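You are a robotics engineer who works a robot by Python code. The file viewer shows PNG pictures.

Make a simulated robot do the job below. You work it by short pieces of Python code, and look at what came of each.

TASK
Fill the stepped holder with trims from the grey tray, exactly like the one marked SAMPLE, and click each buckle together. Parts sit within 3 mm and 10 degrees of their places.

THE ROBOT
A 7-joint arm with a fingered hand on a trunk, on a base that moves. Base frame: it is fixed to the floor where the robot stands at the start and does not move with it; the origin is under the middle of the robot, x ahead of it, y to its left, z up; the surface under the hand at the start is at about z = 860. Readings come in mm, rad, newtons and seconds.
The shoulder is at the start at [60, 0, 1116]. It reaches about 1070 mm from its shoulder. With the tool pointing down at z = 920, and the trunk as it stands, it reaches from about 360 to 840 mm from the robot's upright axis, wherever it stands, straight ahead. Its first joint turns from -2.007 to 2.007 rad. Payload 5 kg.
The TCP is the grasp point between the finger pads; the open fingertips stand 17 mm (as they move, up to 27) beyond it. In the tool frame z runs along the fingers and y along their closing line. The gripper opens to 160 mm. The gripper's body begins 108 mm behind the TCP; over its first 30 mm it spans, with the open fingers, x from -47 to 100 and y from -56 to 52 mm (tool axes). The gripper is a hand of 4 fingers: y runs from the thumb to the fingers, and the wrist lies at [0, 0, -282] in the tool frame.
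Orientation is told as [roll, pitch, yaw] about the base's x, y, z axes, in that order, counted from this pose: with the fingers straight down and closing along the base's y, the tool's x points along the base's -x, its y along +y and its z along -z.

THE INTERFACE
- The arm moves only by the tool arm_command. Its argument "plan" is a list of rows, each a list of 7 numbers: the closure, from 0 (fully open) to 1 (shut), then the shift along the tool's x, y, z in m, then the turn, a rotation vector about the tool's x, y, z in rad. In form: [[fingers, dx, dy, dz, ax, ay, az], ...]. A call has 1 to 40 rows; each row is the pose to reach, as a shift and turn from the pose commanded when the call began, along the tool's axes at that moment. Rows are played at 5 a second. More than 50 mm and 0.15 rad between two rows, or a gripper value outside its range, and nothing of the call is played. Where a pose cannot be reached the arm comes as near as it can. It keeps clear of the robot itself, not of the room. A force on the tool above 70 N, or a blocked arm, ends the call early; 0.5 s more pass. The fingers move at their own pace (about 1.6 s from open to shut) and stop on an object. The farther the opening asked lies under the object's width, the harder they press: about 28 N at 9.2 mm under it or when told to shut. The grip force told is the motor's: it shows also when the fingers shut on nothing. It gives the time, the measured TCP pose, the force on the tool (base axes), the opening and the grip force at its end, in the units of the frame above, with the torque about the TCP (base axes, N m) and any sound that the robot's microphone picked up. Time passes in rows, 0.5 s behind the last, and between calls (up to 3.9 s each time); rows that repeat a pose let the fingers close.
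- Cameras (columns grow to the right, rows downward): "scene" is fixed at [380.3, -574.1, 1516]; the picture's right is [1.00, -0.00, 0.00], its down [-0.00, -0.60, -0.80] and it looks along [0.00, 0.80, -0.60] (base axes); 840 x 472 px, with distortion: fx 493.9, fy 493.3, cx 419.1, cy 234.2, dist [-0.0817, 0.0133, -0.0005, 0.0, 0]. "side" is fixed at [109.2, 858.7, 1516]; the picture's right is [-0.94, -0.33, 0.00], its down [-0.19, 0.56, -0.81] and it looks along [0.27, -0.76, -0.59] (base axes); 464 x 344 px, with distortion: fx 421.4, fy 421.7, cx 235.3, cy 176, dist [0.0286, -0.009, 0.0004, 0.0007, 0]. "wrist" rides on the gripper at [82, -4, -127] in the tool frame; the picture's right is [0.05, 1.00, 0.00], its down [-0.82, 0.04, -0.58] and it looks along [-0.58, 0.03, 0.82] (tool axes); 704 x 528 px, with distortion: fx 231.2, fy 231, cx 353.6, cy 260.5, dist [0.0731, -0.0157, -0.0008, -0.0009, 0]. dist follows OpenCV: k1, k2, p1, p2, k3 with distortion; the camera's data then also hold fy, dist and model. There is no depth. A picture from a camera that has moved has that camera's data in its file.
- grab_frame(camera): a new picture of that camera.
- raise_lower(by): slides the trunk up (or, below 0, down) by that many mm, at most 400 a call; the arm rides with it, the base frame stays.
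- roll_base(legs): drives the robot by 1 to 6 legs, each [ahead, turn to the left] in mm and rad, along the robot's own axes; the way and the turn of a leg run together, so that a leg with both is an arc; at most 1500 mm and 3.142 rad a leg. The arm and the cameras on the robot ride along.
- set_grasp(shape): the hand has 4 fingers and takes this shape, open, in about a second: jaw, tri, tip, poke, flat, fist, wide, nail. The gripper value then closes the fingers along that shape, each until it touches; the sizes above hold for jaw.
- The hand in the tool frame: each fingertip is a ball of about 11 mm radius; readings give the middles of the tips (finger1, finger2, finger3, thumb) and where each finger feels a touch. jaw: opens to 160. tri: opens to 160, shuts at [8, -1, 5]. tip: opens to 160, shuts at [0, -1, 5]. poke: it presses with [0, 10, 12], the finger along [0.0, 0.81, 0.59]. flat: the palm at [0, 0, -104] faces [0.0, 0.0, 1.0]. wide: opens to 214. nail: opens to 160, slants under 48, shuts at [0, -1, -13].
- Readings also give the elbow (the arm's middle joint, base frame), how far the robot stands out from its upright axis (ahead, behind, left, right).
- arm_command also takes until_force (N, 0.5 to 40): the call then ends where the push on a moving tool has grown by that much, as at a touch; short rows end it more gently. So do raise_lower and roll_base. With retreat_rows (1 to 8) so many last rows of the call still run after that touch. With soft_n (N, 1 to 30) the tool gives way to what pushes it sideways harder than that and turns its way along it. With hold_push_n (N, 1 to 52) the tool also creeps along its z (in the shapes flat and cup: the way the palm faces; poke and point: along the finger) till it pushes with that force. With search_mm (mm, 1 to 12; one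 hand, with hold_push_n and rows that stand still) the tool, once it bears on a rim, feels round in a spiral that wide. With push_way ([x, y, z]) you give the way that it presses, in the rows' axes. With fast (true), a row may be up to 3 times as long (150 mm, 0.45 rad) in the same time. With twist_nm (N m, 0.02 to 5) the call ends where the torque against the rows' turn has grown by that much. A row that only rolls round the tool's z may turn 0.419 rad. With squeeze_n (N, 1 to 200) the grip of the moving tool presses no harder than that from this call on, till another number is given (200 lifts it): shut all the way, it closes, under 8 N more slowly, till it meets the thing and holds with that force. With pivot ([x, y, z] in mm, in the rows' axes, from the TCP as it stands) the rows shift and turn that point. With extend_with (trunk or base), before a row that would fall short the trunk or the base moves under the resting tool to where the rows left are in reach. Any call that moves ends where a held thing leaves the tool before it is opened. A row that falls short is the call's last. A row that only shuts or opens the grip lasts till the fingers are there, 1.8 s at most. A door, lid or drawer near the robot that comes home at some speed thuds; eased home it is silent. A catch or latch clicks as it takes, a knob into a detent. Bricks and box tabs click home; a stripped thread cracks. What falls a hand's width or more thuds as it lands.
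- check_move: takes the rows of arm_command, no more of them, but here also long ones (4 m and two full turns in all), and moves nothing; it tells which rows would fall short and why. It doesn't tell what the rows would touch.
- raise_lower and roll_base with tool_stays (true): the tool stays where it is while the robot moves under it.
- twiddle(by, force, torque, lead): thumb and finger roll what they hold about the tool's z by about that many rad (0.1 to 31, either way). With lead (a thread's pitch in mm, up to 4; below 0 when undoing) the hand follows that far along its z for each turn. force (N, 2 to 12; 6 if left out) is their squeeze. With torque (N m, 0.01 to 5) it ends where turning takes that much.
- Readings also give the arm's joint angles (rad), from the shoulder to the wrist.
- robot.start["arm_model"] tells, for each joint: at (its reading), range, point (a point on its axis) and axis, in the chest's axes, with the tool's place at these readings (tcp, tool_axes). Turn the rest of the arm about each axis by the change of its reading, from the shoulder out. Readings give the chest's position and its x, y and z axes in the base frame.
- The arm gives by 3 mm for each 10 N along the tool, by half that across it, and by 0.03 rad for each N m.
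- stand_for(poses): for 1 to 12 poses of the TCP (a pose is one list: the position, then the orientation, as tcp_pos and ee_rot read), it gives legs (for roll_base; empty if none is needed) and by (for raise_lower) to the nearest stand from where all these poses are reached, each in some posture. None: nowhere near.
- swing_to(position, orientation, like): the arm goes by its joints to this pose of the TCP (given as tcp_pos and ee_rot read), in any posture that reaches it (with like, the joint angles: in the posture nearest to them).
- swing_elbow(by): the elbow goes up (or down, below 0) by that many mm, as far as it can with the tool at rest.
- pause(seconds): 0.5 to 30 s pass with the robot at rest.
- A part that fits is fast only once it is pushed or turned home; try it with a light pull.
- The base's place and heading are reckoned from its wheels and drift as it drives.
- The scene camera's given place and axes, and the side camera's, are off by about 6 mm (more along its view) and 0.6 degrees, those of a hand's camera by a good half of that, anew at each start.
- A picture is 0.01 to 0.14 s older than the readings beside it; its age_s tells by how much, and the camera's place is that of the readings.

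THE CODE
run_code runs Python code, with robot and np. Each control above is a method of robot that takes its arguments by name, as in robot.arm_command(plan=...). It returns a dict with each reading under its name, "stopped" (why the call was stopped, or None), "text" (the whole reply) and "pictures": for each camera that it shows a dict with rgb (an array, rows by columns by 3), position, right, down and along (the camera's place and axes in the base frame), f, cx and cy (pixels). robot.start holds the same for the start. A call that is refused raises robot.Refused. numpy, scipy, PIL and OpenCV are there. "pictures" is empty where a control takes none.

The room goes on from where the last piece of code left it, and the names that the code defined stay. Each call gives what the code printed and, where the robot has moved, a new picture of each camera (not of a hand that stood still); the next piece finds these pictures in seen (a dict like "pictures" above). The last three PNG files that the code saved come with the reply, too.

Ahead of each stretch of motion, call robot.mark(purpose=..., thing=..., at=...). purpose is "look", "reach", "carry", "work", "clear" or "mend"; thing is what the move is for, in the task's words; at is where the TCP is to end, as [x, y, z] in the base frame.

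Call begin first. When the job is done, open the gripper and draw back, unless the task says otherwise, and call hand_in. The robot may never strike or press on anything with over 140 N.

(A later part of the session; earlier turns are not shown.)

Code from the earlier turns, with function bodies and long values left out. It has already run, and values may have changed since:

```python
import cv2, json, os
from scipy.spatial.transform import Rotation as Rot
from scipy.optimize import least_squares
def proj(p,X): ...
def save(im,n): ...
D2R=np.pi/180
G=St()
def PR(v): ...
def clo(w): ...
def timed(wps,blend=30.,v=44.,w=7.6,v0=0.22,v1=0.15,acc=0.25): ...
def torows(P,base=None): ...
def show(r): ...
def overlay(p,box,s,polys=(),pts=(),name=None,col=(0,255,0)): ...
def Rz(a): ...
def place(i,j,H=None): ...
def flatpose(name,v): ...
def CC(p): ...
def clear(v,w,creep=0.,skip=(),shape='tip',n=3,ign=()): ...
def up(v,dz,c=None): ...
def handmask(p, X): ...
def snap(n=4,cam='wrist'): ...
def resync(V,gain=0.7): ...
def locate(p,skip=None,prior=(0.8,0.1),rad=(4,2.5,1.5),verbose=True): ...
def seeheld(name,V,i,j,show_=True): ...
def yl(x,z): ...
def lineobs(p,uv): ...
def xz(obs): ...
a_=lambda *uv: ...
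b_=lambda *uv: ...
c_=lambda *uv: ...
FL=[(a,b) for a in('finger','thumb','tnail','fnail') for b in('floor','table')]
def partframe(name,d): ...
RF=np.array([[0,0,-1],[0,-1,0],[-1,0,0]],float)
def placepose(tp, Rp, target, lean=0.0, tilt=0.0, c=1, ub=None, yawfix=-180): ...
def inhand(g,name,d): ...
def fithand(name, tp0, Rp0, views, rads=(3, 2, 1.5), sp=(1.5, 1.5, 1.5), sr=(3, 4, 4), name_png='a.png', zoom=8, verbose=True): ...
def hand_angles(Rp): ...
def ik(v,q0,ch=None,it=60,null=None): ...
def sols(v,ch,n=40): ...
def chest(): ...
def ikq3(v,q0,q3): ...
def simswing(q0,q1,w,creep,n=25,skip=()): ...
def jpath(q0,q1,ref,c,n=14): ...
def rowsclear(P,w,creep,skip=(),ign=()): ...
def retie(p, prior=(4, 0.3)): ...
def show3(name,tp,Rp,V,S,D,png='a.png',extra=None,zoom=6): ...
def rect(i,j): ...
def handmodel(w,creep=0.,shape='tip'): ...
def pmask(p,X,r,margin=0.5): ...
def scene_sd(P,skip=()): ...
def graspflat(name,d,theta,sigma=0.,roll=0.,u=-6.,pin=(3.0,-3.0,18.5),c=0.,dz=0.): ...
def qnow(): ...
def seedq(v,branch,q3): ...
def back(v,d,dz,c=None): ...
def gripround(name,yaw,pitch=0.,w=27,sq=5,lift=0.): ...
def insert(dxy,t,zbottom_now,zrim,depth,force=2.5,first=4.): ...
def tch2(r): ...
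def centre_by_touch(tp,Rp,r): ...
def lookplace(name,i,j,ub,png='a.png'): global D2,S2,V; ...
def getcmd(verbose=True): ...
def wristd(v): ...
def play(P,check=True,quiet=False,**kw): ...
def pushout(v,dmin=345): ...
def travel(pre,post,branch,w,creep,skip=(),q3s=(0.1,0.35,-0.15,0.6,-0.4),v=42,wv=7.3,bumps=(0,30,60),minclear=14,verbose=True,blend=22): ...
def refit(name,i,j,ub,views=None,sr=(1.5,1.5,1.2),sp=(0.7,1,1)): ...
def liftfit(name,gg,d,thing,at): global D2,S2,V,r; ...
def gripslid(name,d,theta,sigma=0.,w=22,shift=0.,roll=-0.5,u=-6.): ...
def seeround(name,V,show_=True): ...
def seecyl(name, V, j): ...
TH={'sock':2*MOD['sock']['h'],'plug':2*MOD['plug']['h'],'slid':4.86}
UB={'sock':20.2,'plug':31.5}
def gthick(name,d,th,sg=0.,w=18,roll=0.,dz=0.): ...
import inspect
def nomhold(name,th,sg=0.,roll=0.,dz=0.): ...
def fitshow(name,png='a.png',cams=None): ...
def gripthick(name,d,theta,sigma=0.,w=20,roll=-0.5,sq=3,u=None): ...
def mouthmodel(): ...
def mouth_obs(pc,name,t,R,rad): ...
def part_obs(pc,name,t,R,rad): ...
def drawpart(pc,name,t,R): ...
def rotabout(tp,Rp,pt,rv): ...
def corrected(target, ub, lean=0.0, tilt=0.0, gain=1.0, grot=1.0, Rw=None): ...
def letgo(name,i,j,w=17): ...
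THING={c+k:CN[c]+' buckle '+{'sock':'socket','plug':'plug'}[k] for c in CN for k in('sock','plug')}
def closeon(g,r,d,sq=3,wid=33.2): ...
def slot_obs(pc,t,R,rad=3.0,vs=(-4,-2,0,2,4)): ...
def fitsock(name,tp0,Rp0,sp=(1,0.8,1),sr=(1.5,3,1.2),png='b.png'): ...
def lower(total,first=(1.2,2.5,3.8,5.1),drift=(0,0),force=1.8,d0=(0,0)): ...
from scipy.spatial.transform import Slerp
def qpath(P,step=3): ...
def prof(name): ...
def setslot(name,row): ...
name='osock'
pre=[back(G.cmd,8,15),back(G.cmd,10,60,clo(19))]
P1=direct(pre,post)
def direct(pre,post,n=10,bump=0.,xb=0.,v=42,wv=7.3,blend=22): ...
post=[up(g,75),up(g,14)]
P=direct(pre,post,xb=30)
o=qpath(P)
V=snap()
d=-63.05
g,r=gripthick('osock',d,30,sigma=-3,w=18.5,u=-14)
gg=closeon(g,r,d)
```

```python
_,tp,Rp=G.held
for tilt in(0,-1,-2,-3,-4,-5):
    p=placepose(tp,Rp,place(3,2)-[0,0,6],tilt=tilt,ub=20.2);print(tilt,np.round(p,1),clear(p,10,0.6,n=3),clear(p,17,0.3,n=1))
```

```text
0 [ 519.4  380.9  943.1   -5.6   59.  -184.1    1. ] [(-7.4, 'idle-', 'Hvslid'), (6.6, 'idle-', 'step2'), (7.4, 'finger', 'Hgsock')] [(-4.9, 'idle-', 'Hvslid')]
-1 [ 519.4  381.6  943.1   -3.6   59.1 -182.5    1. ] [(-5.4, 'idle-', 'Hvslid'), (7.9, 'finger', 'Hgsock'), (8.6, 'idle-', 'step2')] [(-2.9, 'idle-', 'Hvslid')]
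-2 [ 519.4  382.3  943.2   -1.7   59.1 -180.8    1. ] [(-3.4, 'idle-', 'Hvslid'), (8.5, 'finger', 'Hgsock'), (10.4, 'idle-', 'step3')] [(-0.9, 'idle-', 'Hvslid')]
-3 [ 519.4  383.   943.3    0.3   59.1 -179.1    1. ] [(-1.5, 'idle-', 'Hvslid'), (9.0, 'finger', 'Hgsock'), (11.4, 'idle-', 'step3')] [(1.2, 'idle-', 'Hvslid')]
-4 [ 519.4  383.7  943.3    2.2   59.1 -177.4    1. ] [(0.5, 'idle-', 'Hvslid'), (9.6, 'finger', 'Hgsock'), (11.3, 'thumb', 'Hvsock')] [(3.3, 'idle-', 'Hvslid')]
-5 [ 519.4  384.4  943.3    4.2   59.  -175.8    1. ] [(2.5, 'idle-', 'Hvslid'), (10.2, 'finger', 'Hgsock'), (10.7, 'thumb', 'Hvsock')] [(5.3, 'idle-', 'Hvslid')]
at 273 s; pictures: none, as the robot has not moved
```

```python
print(Rot.from_euler('xy',[0,-1],degrees=True).as_rotvec()/D2R)
p=placepose(tp,Rp,place(3,2)+[-0.2,1.2,6],tilt=-4.5,lean=-1,ub=20.2);print(p,clear(up(p,-11),10,0.6))
P=direct([up(G.cmd,50)],[up(p,50),p],xb=15,v=40,wv=7);o=qpath(P);print(rowsclear(P,9,0.6))
def partlow(P,name,pts):
    _,tp,Rp=G.held;best=(1e9,)
    for v in P:
        t,R=PR(v);X=(np.array(pts)@Rp.T+tp)@R.T+t;o=scene_sd(X);k=min(o,key=lambda k:o[k].min());best=min(best,(round(float(o[k].min()),1),k,np.round(v[:3]).tolist()))
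    return best
SP=[(a,b,c) for a in(-20,0,20) for b in(-16.7,0,16.7) for c in(-6,6)]
print(partlow(P[:-3],'osock',SP))
assert o[:,7].max()<0.01
r=play(P)
bt,t=lookplace('osock',3,2,20.2);G.h0=G.held
bt,t=fitsock('osock',*G.held[1:],sp=(0.4,0.8,0.6),sr=(1.5,2.5,1.5));prof('osock')
```

```text
[ 0. -1.  0.]
[ 519.94  385.29  955.7     3.08   58.07 -176.71    1.  ] [(3.2, 'idle-', 'Hvslid'), (9.9, 'thumb', 'Hvsock'), (10.8, 'finger', 'Hgsock')]
rows 25 wrist min 402 every row is in reach
q end [-0.1   0.98  1.17  2.14  1.67 -1.9   1.31] elbow [ 384.   71. 1318.] min margin [1.22 1.22 0.84 0.3  0.36 0.57 1.69] max step 0.18 err 0.0001 elbow zmin 1251.0 xmax 384.0
((14.2, 'idle-', 'Hvslid'), [520.0, 385.0, 956.0])
(5.0, 'Hwsock', [526.0, 283.0, 996.0])
t 278.6 stop: None | meas [ 520.1   385.3   955.9     2.98   58.33 -176.64] err [ 0.16  0.01  0.2  -0.1   0.26  0.06] 
  F [0.2, -0.3, 0.2] T [0.02, -0.03, -0.02] w 9.6 gf 2.7 tips [[30.3, 110.3, -4.1], [-0.4, 15.6, 6.7], [-30.3, 112.6, -5.6], [-0.2, -19.2, 3.2]] 
  q [-0.096, 0.993, 1.182, 2.136, 1.667, -1.915, 1.309] chest 1114.5 {'touch': [None, [1.2, 13.2, 17.6], None, [6.0, -21.0, 19.9]], "joints allow a turn about the tool's z of": [1.745, -4.363]}
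view fit [-0.29 -0.8  -0.61 -0.04 -0.42 -0.06] n 53 med 0.18 tool [521.04 385.06 955.96] [   2.97   58.63 -176.73] minus cmd [ 1.11 -0.22  0.26]
foot [542.48 386.84 914.52] target [541.17 385.77 908.05] diff [-1.31 -1.07 -6.47] rot [-4.41  0.45  0.08]
touch in part [-12.17  17.54   5.85] [-16.82 -16.53   1.89]
change [ 0.75  0.04  0.31  0.14 -4.98 -0.63] slot strength [-31.6   37.66  34.62  34.82  39.35] slot rows [259.2  259.53 259.41 259.32 259.38]
foot [540.42 386.97 913.85] diff [ 0.76 -1.2  -5.8 ] rot [-3.76  5.42 -0.25]
slot [347.73 259.43] foot edge [347.76 261.74] rim [348.81 264.98]
254 [92. 31. 14.]
255 [90. 31. 15.]
256 [90. 33. 18.]
257 [89. 37. 24.]
258 [81. 34. 24.]
259 [69. 24. 15.]
260 [68. 26. 16.]
261 [79. 44. 33.]
262 [84. 57. 47.]
263 [82. 60. 50.]
264 [83. 60. 48.]
265 [109.  82.  65.]
266 [152. 120.  99.]
267 [154. 119.  96.]
at 279 s; pictures: scene, wrist, side, a.png, b.png
```

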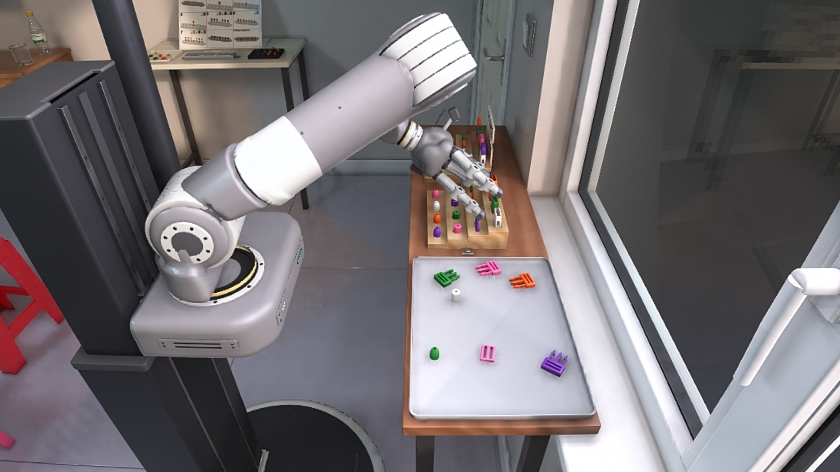

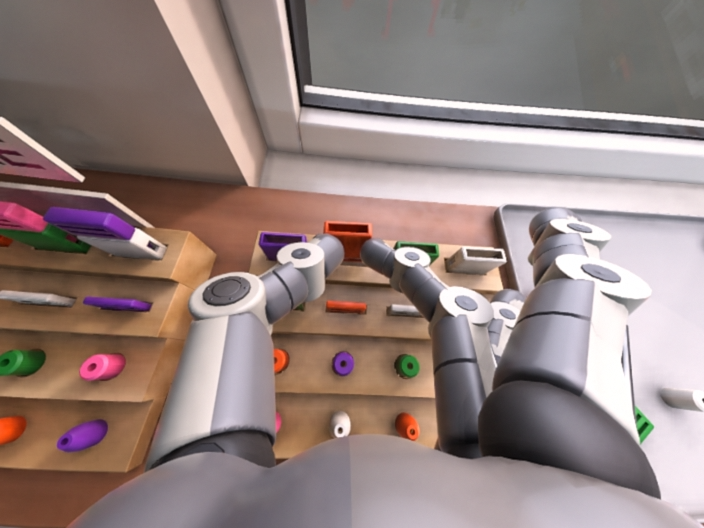

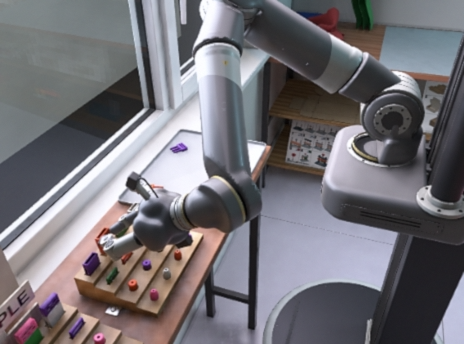

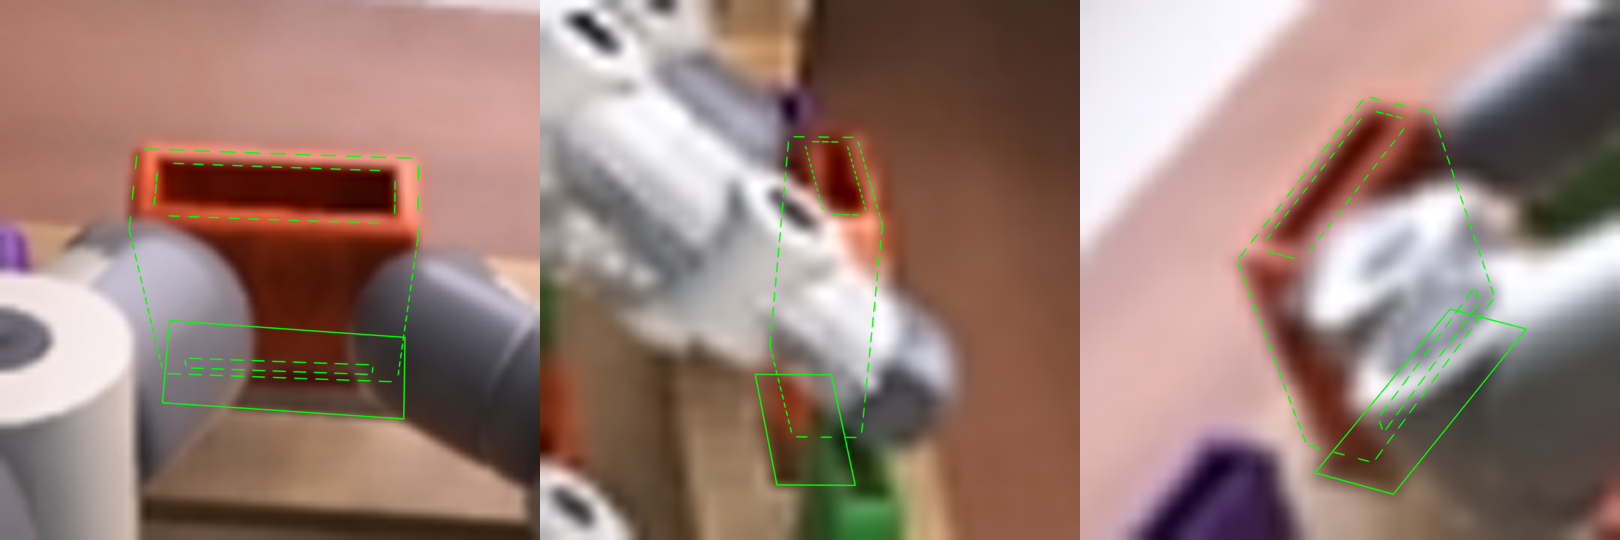

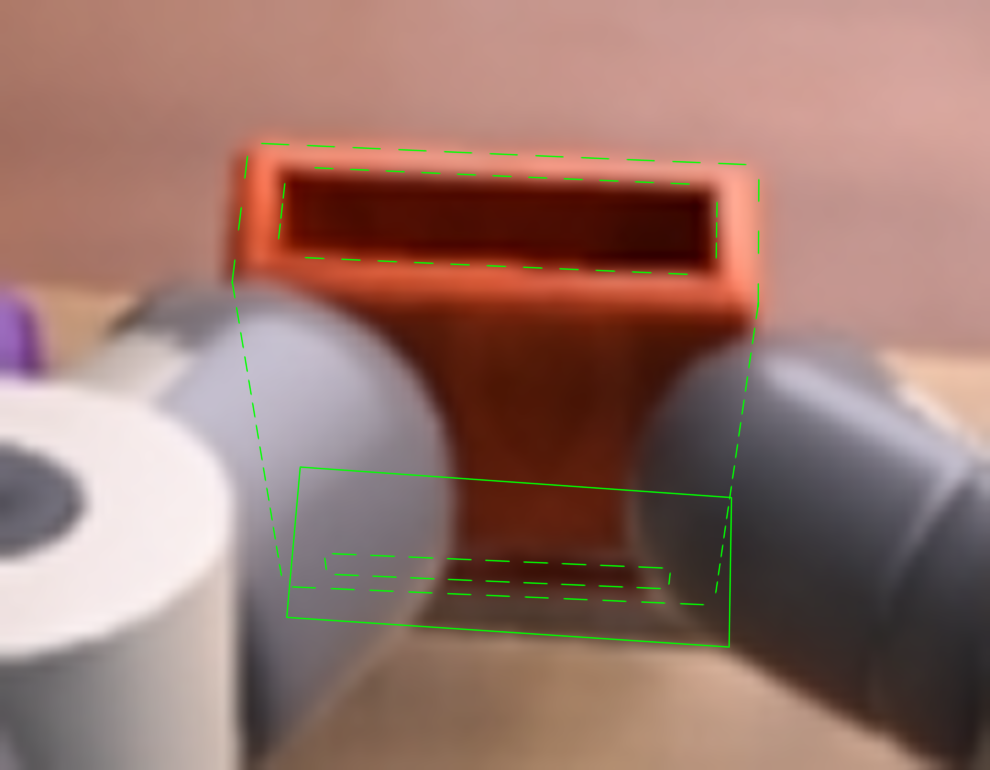

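```python
b=G.cmd.copy();b[:3]+=[0.25,-1.25,-3]
r=play([G.cmd+(b-G.cmd)*0.6,b])
bt,t=lookplace('osock',3,2,20.2)
bt,t=fitsock('osock',*G.held[1:],sp=(0.3,0.8,0.3),sr=(1,1,1));print(clear(up(G.cmd,-8),10,0.6))
```

```text
t 279.3 stop: None | meas [ 520.4   384.    952.8     2.98   58.21 -176.64] err [ 0.21 -0.04  0.1  -0.1   0.14  0.06] 
  F [-0.2, 0.0, -0.5] T [-0.02, -0.01, 0.01] w 9.6 gf 2.8 tips [[30.3, 110.3, -4.1], [-0.4, 15.6, 6.7], [-30.3, 112.6, -5.6], [-0.2, -19.2, 3.2]] 
  q [-0.096, 0.997, 1.176, 2.138, 1.662, -1.913, 1.311] chest 1114.4 {'touch': [None, [0.6, 12.7, 18.3], None, [6.2, -21.0, 18.4]], "joints allow a turn about the tool's z of": [1.571, -4.363]}
view fit [-0.19 -0.15 -0.6  -0.   -0.45 -0.05] n 53 med 0.14 tool [521.28 384.25 953.11] [   3.03   58.64 -176.71] minus cmd [1.09 0.22 0.41]
foot [540.66 386.13 911.  ] target [541.17 385.77 908.05] diff [ 0.51 -0.36 -2.95] rot [-3.79  5.41 -0.27]
touch in part [-11.77  16.83   6.26] [-18.02 -16.7    4.39]
change [ 0.13 -0.07 -0.01 -0.03 -0.23 -0.14] slot strength [-44.11  43.2   32.32  32.85  37.72] slot rows [259.3  259.62 259.5  259.42 259.46]
foot [540.58 386.24 910.87] diff [ 0.6  -0.47 -2.82] rot [-3.65  5.64 -0.25]
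[(3.2, 'idle-', 'Hvslid'), (9.7, 'finger', 'Hgsock'), (10.8, 'thumb', 'Hvsock')]
at 279 s; pictures: scene, wrist, side, a.png, b.png
```

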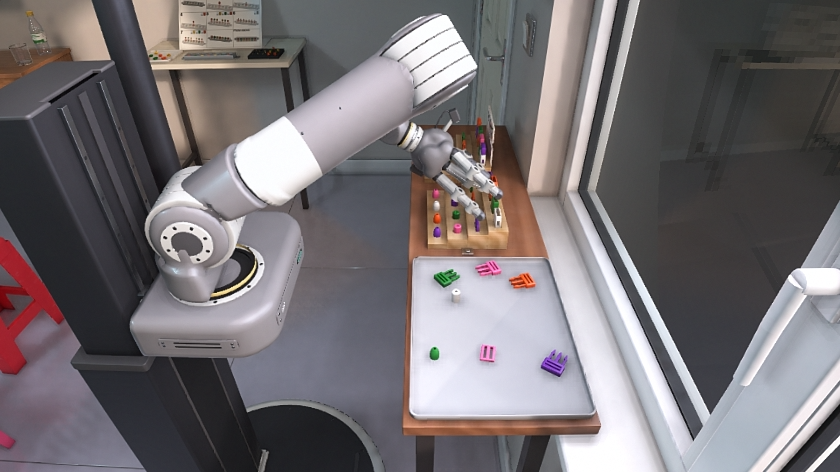

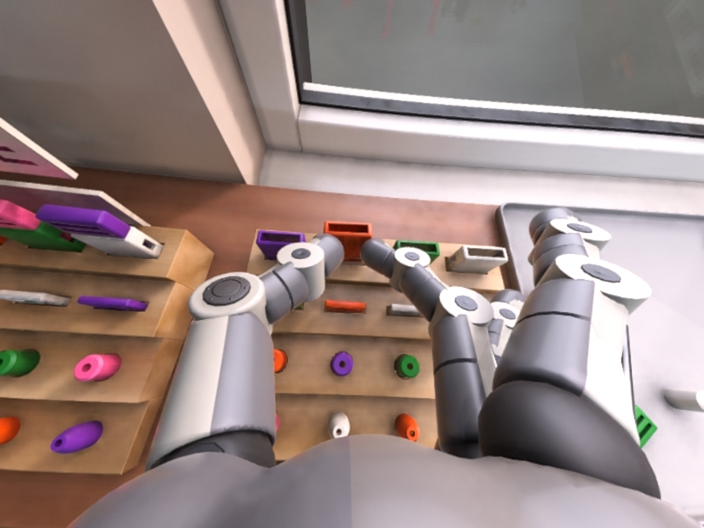

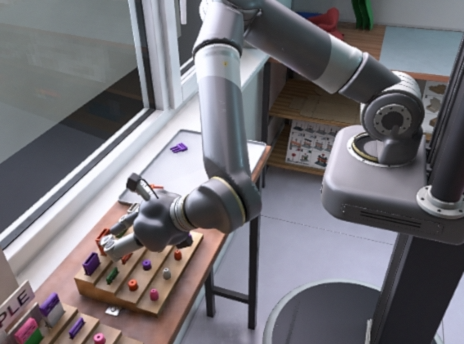

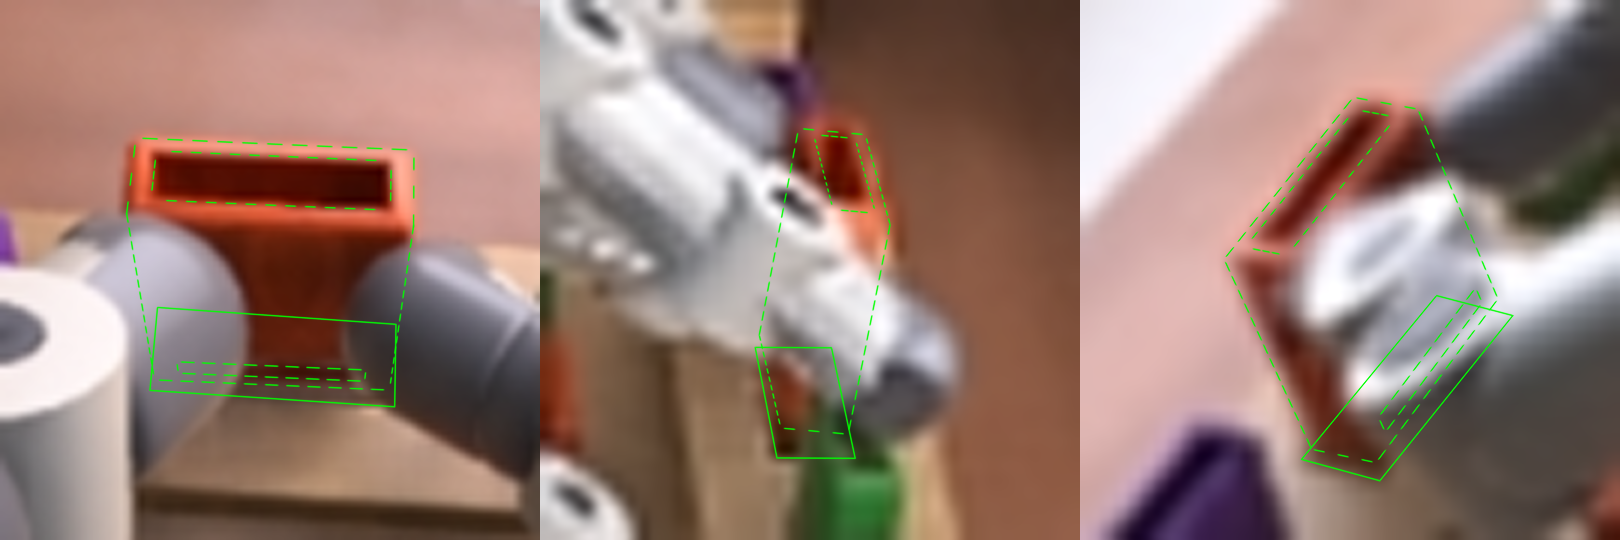

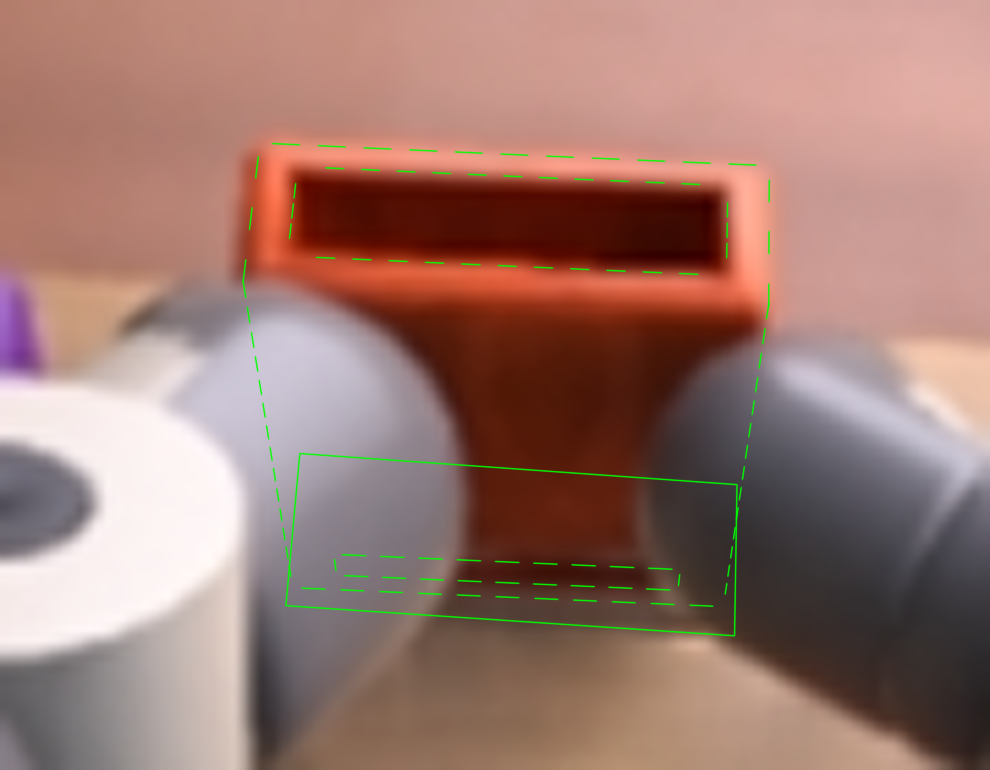

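```python
r=lower(8.8,first=(1.0,2.1,3.3,4.5),d0=(0.0,-0.6),drift=(-0.2,-0.2));print(r.get('touch'))
bt,t=lookplace('osock',3,2,20.2)
```

```text
t 280.9 stop: None | meas [ 520.6   382.6   942.7     2.86   58.1  -176.7 ] err [ 0.61 -0.64 -1.2  -0.22  0.03  0.01] 
  F [-0.1, 0.1, 0.2] T [0.0, 0.0, 0.04] w 9.6 gf 3.3 tips [[30.3, 110.3, -4.1], [-0.4, 15.6, 6.7], [-30.3, 112.6, -5.6], [-0.2, -19.2, 3.2]] 
  q [-0.105, 1.007, 1.154, 2.142, 1.644, -1.908, 1.328] chest 1114.4 {'touch': [None, [2.6, 13.0, 18.0], None, [3.0, -20.8, 19.1]], "joints allow a turn about the tool's z of": [1.571, -4.363]}
went 10.099999999999909
[None, [2.6, 13.0, 18.0], None, [3.0, -20.8, 19.1]]
view fit [-0.35 -0.32  0.34 -0.02 -0.55 -0.12] n 52 med 0.13 tool [521.6  382.37 943.4 ] [   2.93   58.68 -176.78] minus cmd [ 1.61 -0.87 -0.5 ]
foot [540.93 384.4  901.18] target [541.17 385.77 908.05] diff [0.25 1.37 6.87] rot [-3.6   5.6  -0.24]
touch in part [-13.83  17.22   5.72] [-14.89 -16.58   5.21]
at 281 s; pictures: scene, wrist, side, a.png
```

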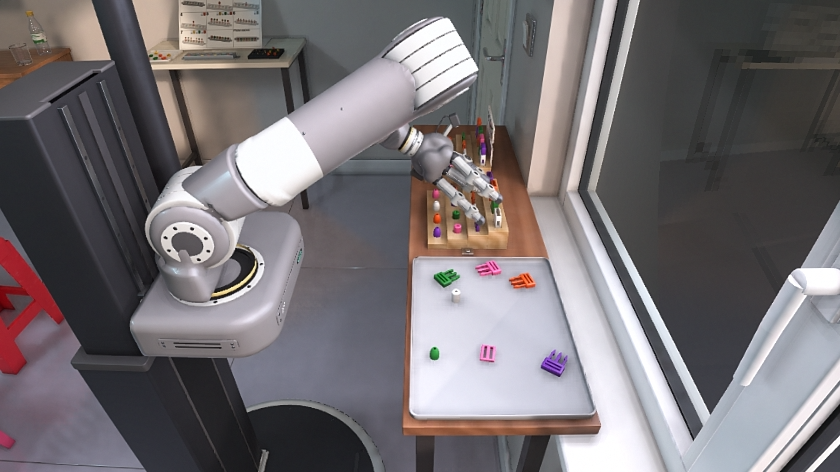

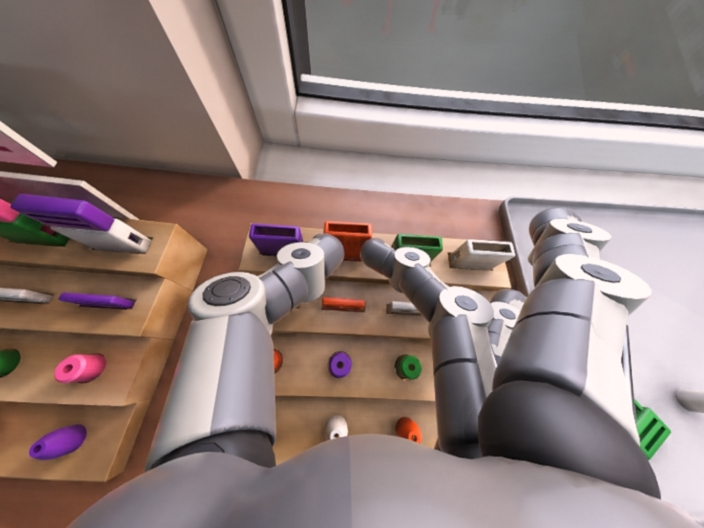

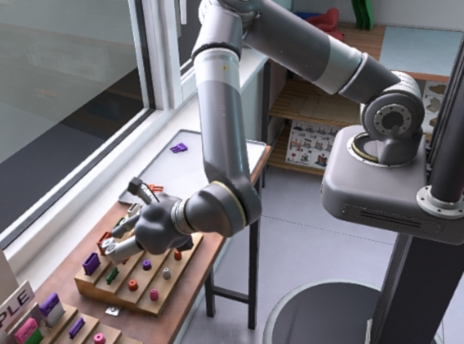

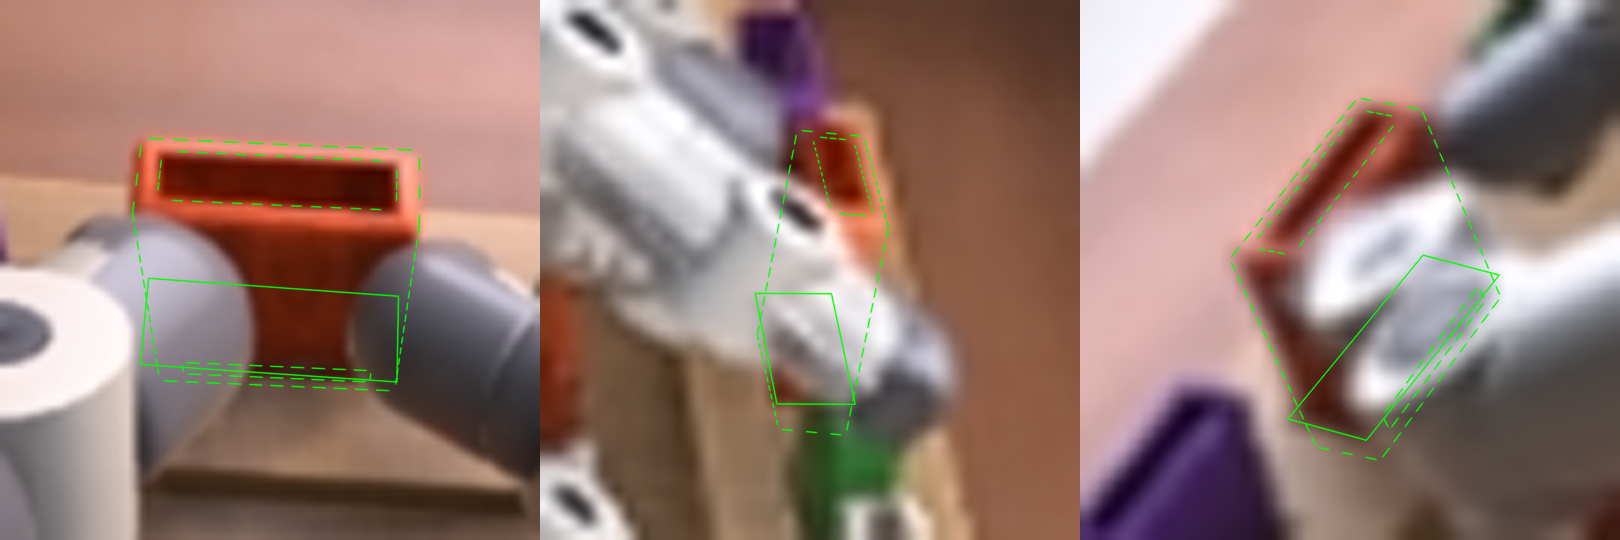

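```python
r=letgo('osock',3,2);show(r)
ims=[]
for nm in('oplug','gplug','vplug','pplug'):
    v=G.P[nm];t,R=flatpose(nm,v);c=t+R@[12,0,0];cand=[]
    for p in G.views:
        try: pc=CC(p)
        except Exception: continue
        dv=c-pc['position'];dist=np.linalg.norm(dv);pts=c+np.array([[a,b,0] for a in(-22,0,24) for b in(-17,0,17)])@R.T
        if (dv@pc['along'])/dist<0.45: continue
        uv=proj(pc,pts)
        if uv.min()<3 or uv[:,0].max()>700 or uv[:,1].max()>524 or handmask(p,pts).any(): continue
        ar=cv2.contourArea(cv2.convexHull(uv.astype(np.float32)));cand.append((ar*(abs(dv[2])/dist)**2,p['id'],round(dist),round(abs(dv[2])/dist,2)))
    cand.sort(reverse=True);print(nm,cand[:4]);row=[]
    for _,i,_,_ in cand[:2]:
        pc=CC(G.views[i]);U,W=np.meshgrid(np.arange(-14,40,0.125),np.arange(22,-22,-0.125));X=np.stack([U,W,np.full_like(U,3.)],-1)@R.T+t
        uv=proj(pc,X).astype(np.float32);im=cv2.remap(G.views[i]['rgb'],uv[...,0],uv[...,1],cv2.INTER_CUBIC)
        for u in range(-10,40,10):
            for w in range(-20,21,10): cv2.drawMarker(im,(int((u+14)*8),int((22-w)*8)),(0,0,255),cv2.MARKER_CROSS,5,1)
        row.append(im)
    ims.append(np.vstack(row))
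save(np.hstack(ims),'a.png')
```

```text
t 282.4 stop: None | meas [ 517.8   382.7   943.2     2.92   58.16 -176.47] err [-0.19 -0.54 -1.   -0.16  0.09  0.24] 
  F [1.1, -0.6, 1.5] T [0.03, -0.02, -0.03] w 15.6 gf 0.2 tips [[30.2, 123.7, -12.7], [0.3, 19.0, 6.4], [-30.0, 122.1, -12.1], [-0.4, -20.7, 3.7]] 
  q [-0.108, 1.004, 1.154, 2.145, 1.649, -1.909, 1.332] chest 1114.4 {"joints allow a turn about the tool's z of": [1.571, -4.363]}
oplug [(np.float64(7182.4565376366445), 27, 129, np.float64(0.87)), (np.float64(6755.9130827523195), 26, 115, np.float64(0.83)), (np.float64(2865.7721387437764), 67, 182, np.float64(0.65)), (np.float64(2548.7644481483217), 66, 171, np.float64(0.6))]
gplug [(np.float64(4416.919644795185), 7, 184, np.float64(0.9)), (np.float64(2806.847868919606), 6, 198, np.float64(0.75)), (np.float64(1628.283650297851), 5, 226, np.float64(0.76)), (np.float64(1610.5424557392994), 13, 284, np.float64(0.94))]
vplug [(np.float64(3451.725750076027), 32, 147, np.float64(0.82)), (np.float64(2798.368796350319), 31, 132, np.float64(0.75)), (np.float64(2106.489991384752), 14, 167, np.float64(0.77)), (np.float64(2103.44473547112), 18, 157, np.float64(0.74))]
pplug [(np.float64(2557.205717577846), 42, 211, np.float64(0.84)), (np.float64(2256.4863927729334), 44, 240, np.float64(0.74)), (np.float64(1497.136578040652), 7, 227, np.float64(0.73)), (np.float64(950.7731112140676), 24, 260, np.float64(0.66))]
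at 282 s; pictures: scene, wrist, side, a.png
```

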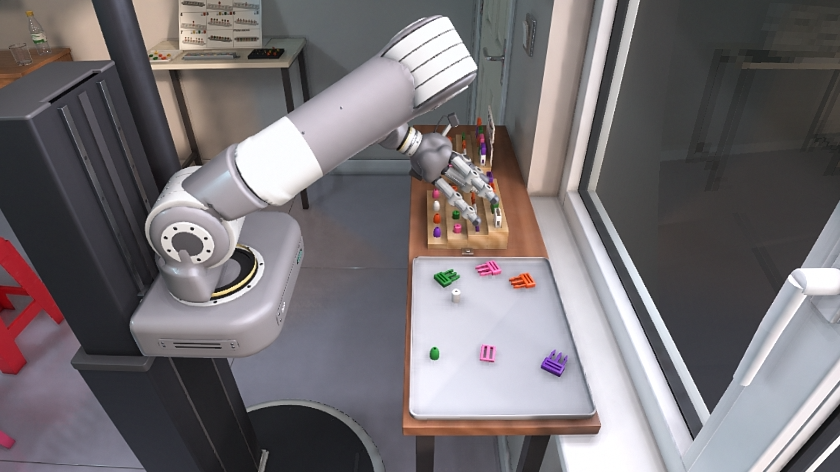

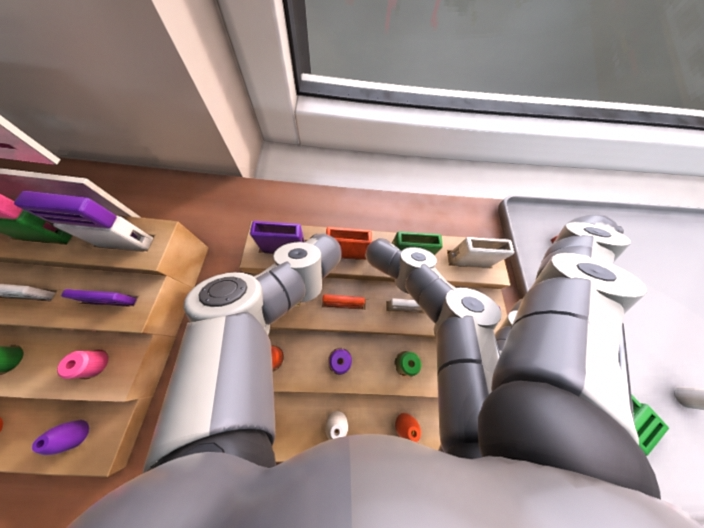

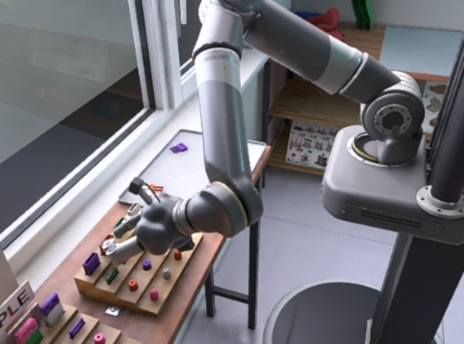

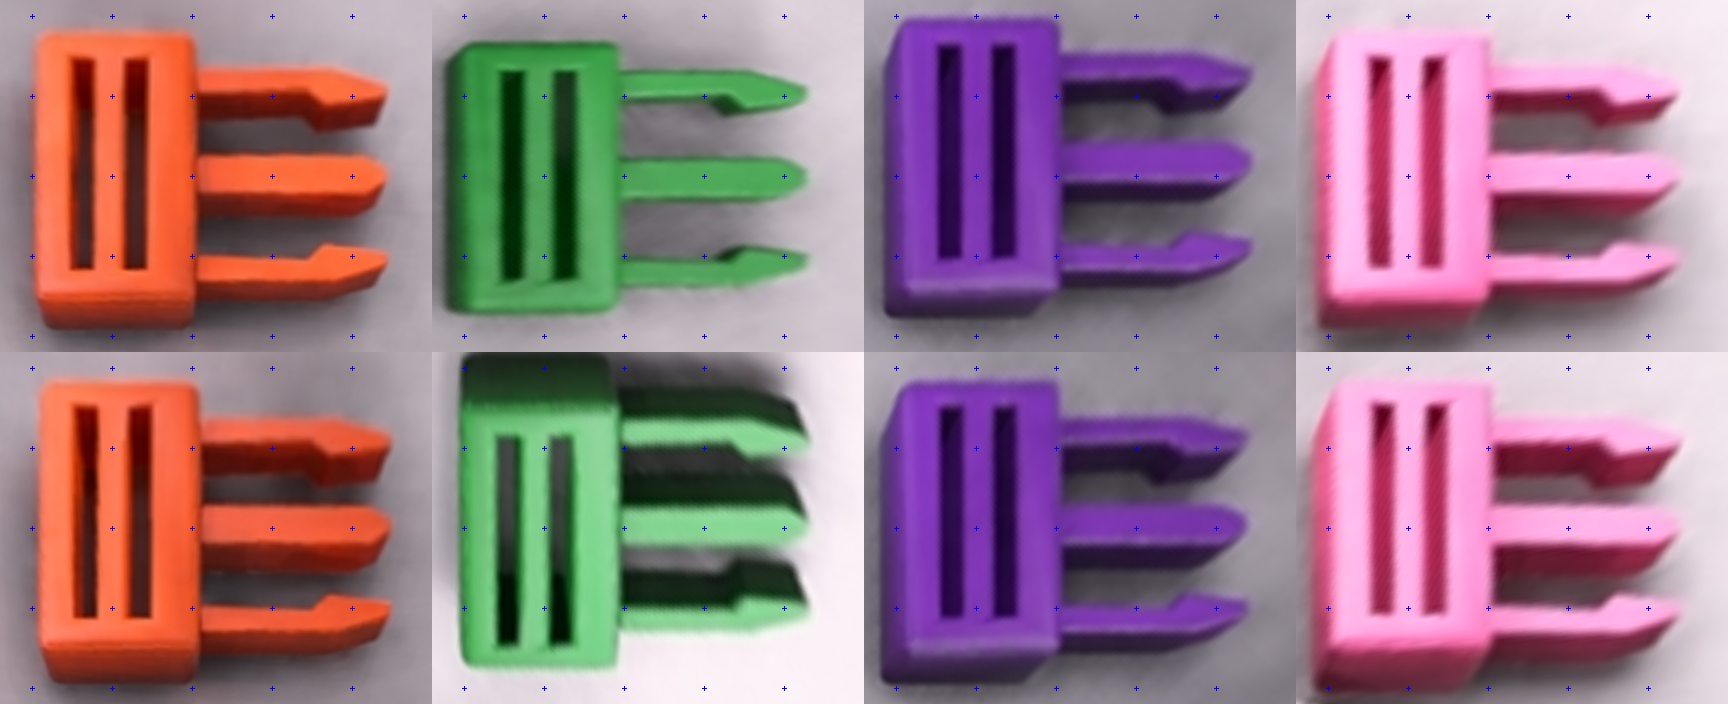

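```python
V=snap();S2=snap(4,'scene');D2=snap(4,'side');pc,t,R=locate(V)
SOCK={0:'wsock',1:'gsock',2:'osock',3:'vsock'};G.S=getattr(G,'S',{})
def sockpose(j,x): return place(3,j)+[x[0],x[1],9.2+x[2]],Rz(G.H[3]+x[3])@Rot.from_euler('xy',x[4:6],degrees=True).as_matrix()@RF
def fitstand(j,x0=None,hide=None,sd=(1,1,1.5,2,0.5,0.5),verbose=True):
    name=SOCK[j];pc=CC(V);x0=np.zeros(6) if x0 is None else np.array(x0,float);x=x0.copy()
    for rd in(3,2,1.5):
        t,R=sockpose(j,x);X,uv,n=part_obs(pc,name,t,R,rd);Xw=X@R.T+t
        ok=(Xw[:,2]>place(3,j)[2]+3)&~pmask(V,Xw,V['r'])
        if hide is not None: ok&=~hide(Xw)
        X,uv,n=X[ok],uv[ok],n[ok]
        def f(x):
            t,R=sockpose(j,x);return np.r_[((proj(pc,X@R.T+t)-uv)*n).sum(1)/np.where(np.abs(X[:,0]+20.2)<0.01,0.35,0.7),(x-x0)/sd]
        s_=least_squares(f,x,loss='cauchy',f_scale=1.5);x=s_.x
    t,R=sockpose(j,x);m=t+R@[-20.2,0,0]
    if verbose: print(name,x,'n',len(X),'mouth',m,'rel',m-place(3,j))
    return x,m
L=[]
for j in range(4):
    x,m=fitstand(j);G.S[j]=x;L+=drawpart(pc,SOCK[j],*sockpose(j,x))
save(overlay(V,(240,205,530,285),5.5,L),'a.png')
```

```text
view fit [-0.41 -0.43 -0.01 -0.04 -0.6  -0.2 ] n 63 med 0.11 tool [519.26 382.57 943.75] [   3.03   58.71 -176.68] minus cmd [ 1.27 -0.66 -0.45]
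wsock [-0.13 -1.02 -2.69  0.09  0.08  0.23] n 52 mouth [540.88 280.91 934.76] rel [-0.05 -1.05 26.71]
gsock [ 0.27 -0.24 -1.91  0.59 -0.02  0.41] n 35 mouth [541.46 333.63 935.54] rel [ 0.41 -0.24 27.49]
osock [-0.25  0.16 -2.61 -0.11  0.02  0.54] n 37 mouth [541.11 385.92 934.84] rel [-0.06  0.15 26.79]
vsock [-2.05  0.33 -1.59  0.94  0.12  4.57] n 42 mouth [540.86 437.99 935.8 ] rel [-0.44  0.31 27.75]
at 282 s; pictures: a.png
```

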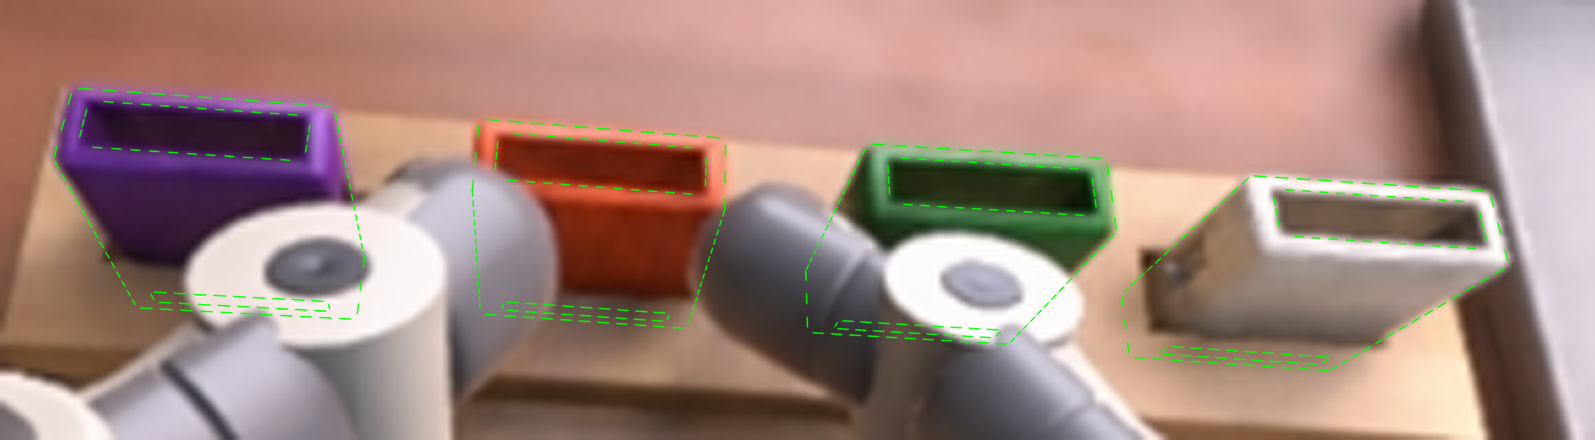

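```python
import types
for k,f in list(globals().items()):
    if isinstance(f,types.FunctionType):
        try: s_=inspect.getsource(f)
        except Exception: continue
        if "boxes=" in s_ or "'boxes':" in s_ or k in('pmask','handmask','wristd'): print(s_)
for nm in('oplug','gplug','pplug','vplug'):
    for th in(20,24,28):
        d=G.P[nm][2];g=gthick(nm,d,th,0,19,-0.5);print(nm,th,np.round(g[:6]),round(wristd(g)),clear(g,19,0.05,skip=(nm,),ign=FL,n=3),clear(g,9,0.6,skip=(nm,),ign=FL,n=2))
```

```text
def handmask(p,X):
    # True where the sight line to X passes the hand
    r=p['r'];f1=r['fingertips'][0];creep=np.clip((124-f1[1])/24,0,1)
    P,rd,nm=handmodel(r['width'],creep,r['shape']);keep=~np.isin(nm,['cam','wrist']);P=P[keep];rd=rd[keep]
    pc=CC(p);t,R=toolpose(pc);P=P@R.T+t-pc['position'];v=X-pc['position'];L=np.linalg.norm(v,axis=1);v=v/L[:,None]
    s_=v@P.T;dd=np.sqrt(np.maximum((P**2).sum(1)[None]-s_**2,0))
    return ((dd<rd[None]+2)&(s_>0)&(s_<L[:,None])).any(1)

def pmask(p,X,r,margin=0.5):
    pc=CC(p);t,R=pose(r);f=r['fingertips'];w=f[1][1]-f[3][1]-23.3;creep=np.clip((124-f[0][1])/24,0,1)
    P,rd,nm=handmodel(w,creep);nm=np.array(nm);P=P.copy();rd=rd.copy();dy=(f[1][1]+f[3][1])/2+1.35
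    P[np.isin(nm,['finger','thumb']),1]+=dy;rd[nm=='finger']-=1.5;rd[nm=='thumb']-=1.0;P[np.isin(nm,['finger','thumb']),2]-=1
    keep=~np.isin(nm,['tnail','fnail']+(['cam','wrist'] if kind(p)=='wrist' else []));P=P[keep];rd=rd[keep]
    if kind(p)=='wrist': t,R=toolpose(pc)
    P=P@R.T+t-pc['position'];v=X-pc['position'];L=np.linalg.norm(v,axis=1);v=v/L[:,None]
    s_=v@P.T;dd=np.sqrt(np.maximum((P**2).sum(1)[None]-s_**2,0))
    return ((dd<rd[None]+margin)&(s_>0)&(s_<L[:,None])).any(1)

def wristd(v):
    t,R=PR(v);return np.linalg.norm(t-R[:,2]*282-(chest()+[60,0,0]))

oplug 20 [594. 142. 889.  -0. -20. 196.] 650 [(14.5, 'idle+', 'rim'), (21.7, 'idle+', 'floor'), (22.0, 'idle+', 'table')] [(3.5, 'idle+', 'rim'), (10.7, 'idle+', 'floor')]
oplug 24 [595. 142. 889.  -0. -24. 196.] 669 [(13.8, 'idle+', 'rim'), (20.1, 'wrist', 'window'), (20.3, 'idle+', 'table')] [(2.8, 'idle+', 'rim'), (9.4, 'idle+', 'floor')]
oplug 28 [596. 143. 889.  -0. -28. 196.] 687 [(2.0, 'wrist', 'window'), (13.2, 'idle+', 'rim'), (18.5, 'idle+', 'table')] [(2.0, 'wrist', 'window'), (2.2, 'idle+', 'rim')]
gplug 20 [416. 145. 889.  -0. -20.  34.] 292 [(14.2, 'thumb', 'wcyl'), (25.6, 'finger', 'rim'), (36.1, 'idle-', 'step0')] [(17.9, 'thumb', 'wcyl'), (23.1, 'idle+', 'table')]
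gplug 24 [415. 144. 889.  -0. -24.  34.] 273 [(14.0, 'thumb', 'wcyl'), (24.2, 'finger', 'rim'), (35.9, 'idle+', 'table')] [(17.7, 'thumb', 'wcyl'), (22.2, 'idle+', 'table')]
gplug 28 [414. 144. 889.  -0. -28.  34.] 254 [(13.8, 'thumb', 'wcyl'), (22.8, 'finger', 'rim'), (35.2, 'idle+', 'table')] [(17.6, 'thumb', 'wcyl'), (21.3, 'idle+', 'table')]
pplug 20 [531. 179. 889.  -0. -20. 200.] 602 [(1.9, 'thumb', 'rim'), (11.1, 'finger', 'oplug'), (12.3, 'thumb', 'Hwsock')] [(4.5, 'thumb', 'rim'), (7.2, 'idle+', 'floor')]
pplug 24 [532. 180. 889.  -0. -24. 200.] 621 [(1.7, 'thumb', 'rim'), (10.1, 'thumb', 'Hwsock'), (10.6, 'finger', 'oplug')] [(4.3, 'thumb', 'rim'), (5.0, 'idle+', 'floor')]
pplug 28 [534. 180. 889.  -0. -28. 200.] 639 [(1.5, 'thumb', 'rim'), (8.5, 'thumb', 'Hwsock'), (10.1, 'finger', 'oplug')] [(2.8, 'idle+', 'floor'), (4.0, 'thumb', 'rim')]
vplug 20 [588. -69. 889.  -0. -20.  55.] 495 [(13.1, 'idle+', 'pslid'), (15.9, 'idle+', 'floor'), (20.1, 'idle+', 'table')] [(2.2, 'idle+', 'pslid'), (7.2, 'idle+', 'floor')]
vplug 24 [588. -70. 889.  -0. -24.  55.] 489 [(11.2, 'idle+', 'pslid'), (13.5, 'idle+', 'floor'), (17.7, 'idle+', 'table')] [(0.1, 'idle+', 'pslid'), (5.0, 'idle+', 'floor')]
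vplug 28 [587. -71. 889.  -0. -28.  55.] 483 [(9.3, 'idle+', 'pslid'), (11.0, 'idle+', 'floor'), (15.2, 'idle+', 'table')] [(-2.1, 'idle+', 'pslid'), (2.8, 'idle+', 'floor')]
at 282 s; pictures: none, as the robot has not moved
```

```python
UB['plug']=34.0
name='oplug';d=G.P[name][2]-360
g=graspflat(name,d,21,0,-0.5,u=-2.5,pin=(3.0,-3.3,18.5),c=clo(19),dz=TH['plug']-4.4)
pre=[back(G.cmd,8,15),back(G.cmd,10,60,clo(19))];post=[up(g,75),up(g,14)]
P=direct(pre,post);o=qpath(P);print(rowsclear(P[2:-3],19,0.2,ign=FL),rowsclear(P,19,0.2,ign=FL));print(np.round(P[::2]));print(o[::2].round(2))
```

```text
rows 17 wrist min 436 would fall short: row 14, 15 (row 14: joint 5 at its end (1 is at the shoulder); short by 8.0 mm and 0.052 rad; another posture of the arm reaches the last pose; with extend_with the robot looks for a place from which the rows are in reach)
fingertips at the last pose, as now bent (base frame): [[660.0, 33.0, 903.0], [598.0, 124.0, 897.0], [606.0, 18.0, 924.0], [587.0, 162.0, 899.0]]
q end [ 0.43  1.42  1.5   1.36  2.81 -2.3  -0.06] elbow [ 424. -123. 1172.] min margin [1.45 1.22 0.95 0.4  0.   0.52 1.68] max step 0.19 err 0.0914 elbow zmin 1172.0 xmax 424.0
((22.0, 'tnail', 'Hwsock'), [558.0, 242.0, 981.0]) ((10.0, 'fnail', 'oplug'), [594.0, 142.0, 903.0])
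[[ 513.  383.  957.    3.   58. -177.    1.]
 [ 512.  372. 1002.    3.   54. -176.    1.]
 [ 528.  329.  995.    4.   40. -173.    1.]
 [ 543.  285.  988.    4.   26. -171.    1.]
 [ 558.  242.  981.    3.   12. -169.    1.]
 [ 574.  199.  974.    2.   -2. -167.    1.]
 [ 589.  158.  967.    0.  -16. -165.    1.]
 [ 594.  142.  930.   -0.  -21. -164.    1.]
 [ 594.  142.  903.   -0.  -21. -164.    1.]]
[[  -0.1     0.97    1.18    2.15    1.69   -1.91    1.33    0.    383.05   71.   1319.85]
 [   0.03    0.91    1.33    2.16    1.78   -1.84    1.16    0.    371.06   30.97 1346.52]
 [   0.27    0.99    1.51    2.14    1.88   -1.71    0.8     0.    382.65  -48.96 1326.44]
 [   0.43    1.08    1.6     2.04    2.07   -1.68    0.46    0.    386.81 -104.54 1297.74]
 [   0.5     1.15    1.62    1.88    2.31   -1.76    0.19    0.    389.42 -132.47 1273.2 ]
 [   0.5     1.2     1.57    1.68    2.58   -1.93   -0.01    0.    395.27 -136.51 1256.58]
 [   0.45    1.22    1.46    1.43    2.86   -2.15   -0.13    0.    405.72 -120.74 1245.43]
 [   0.43    1.36    1.5     1.35    2.86   -2.33   -0.05    0.02  421.63 -120.14 1191.85]
 [   0.43    1.42    1.5     1.36    2.81   -2.3    -0.06    0.    424.41 -122.65 1172.23]]
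at 282 s; pictures: scene, wrist, side
```

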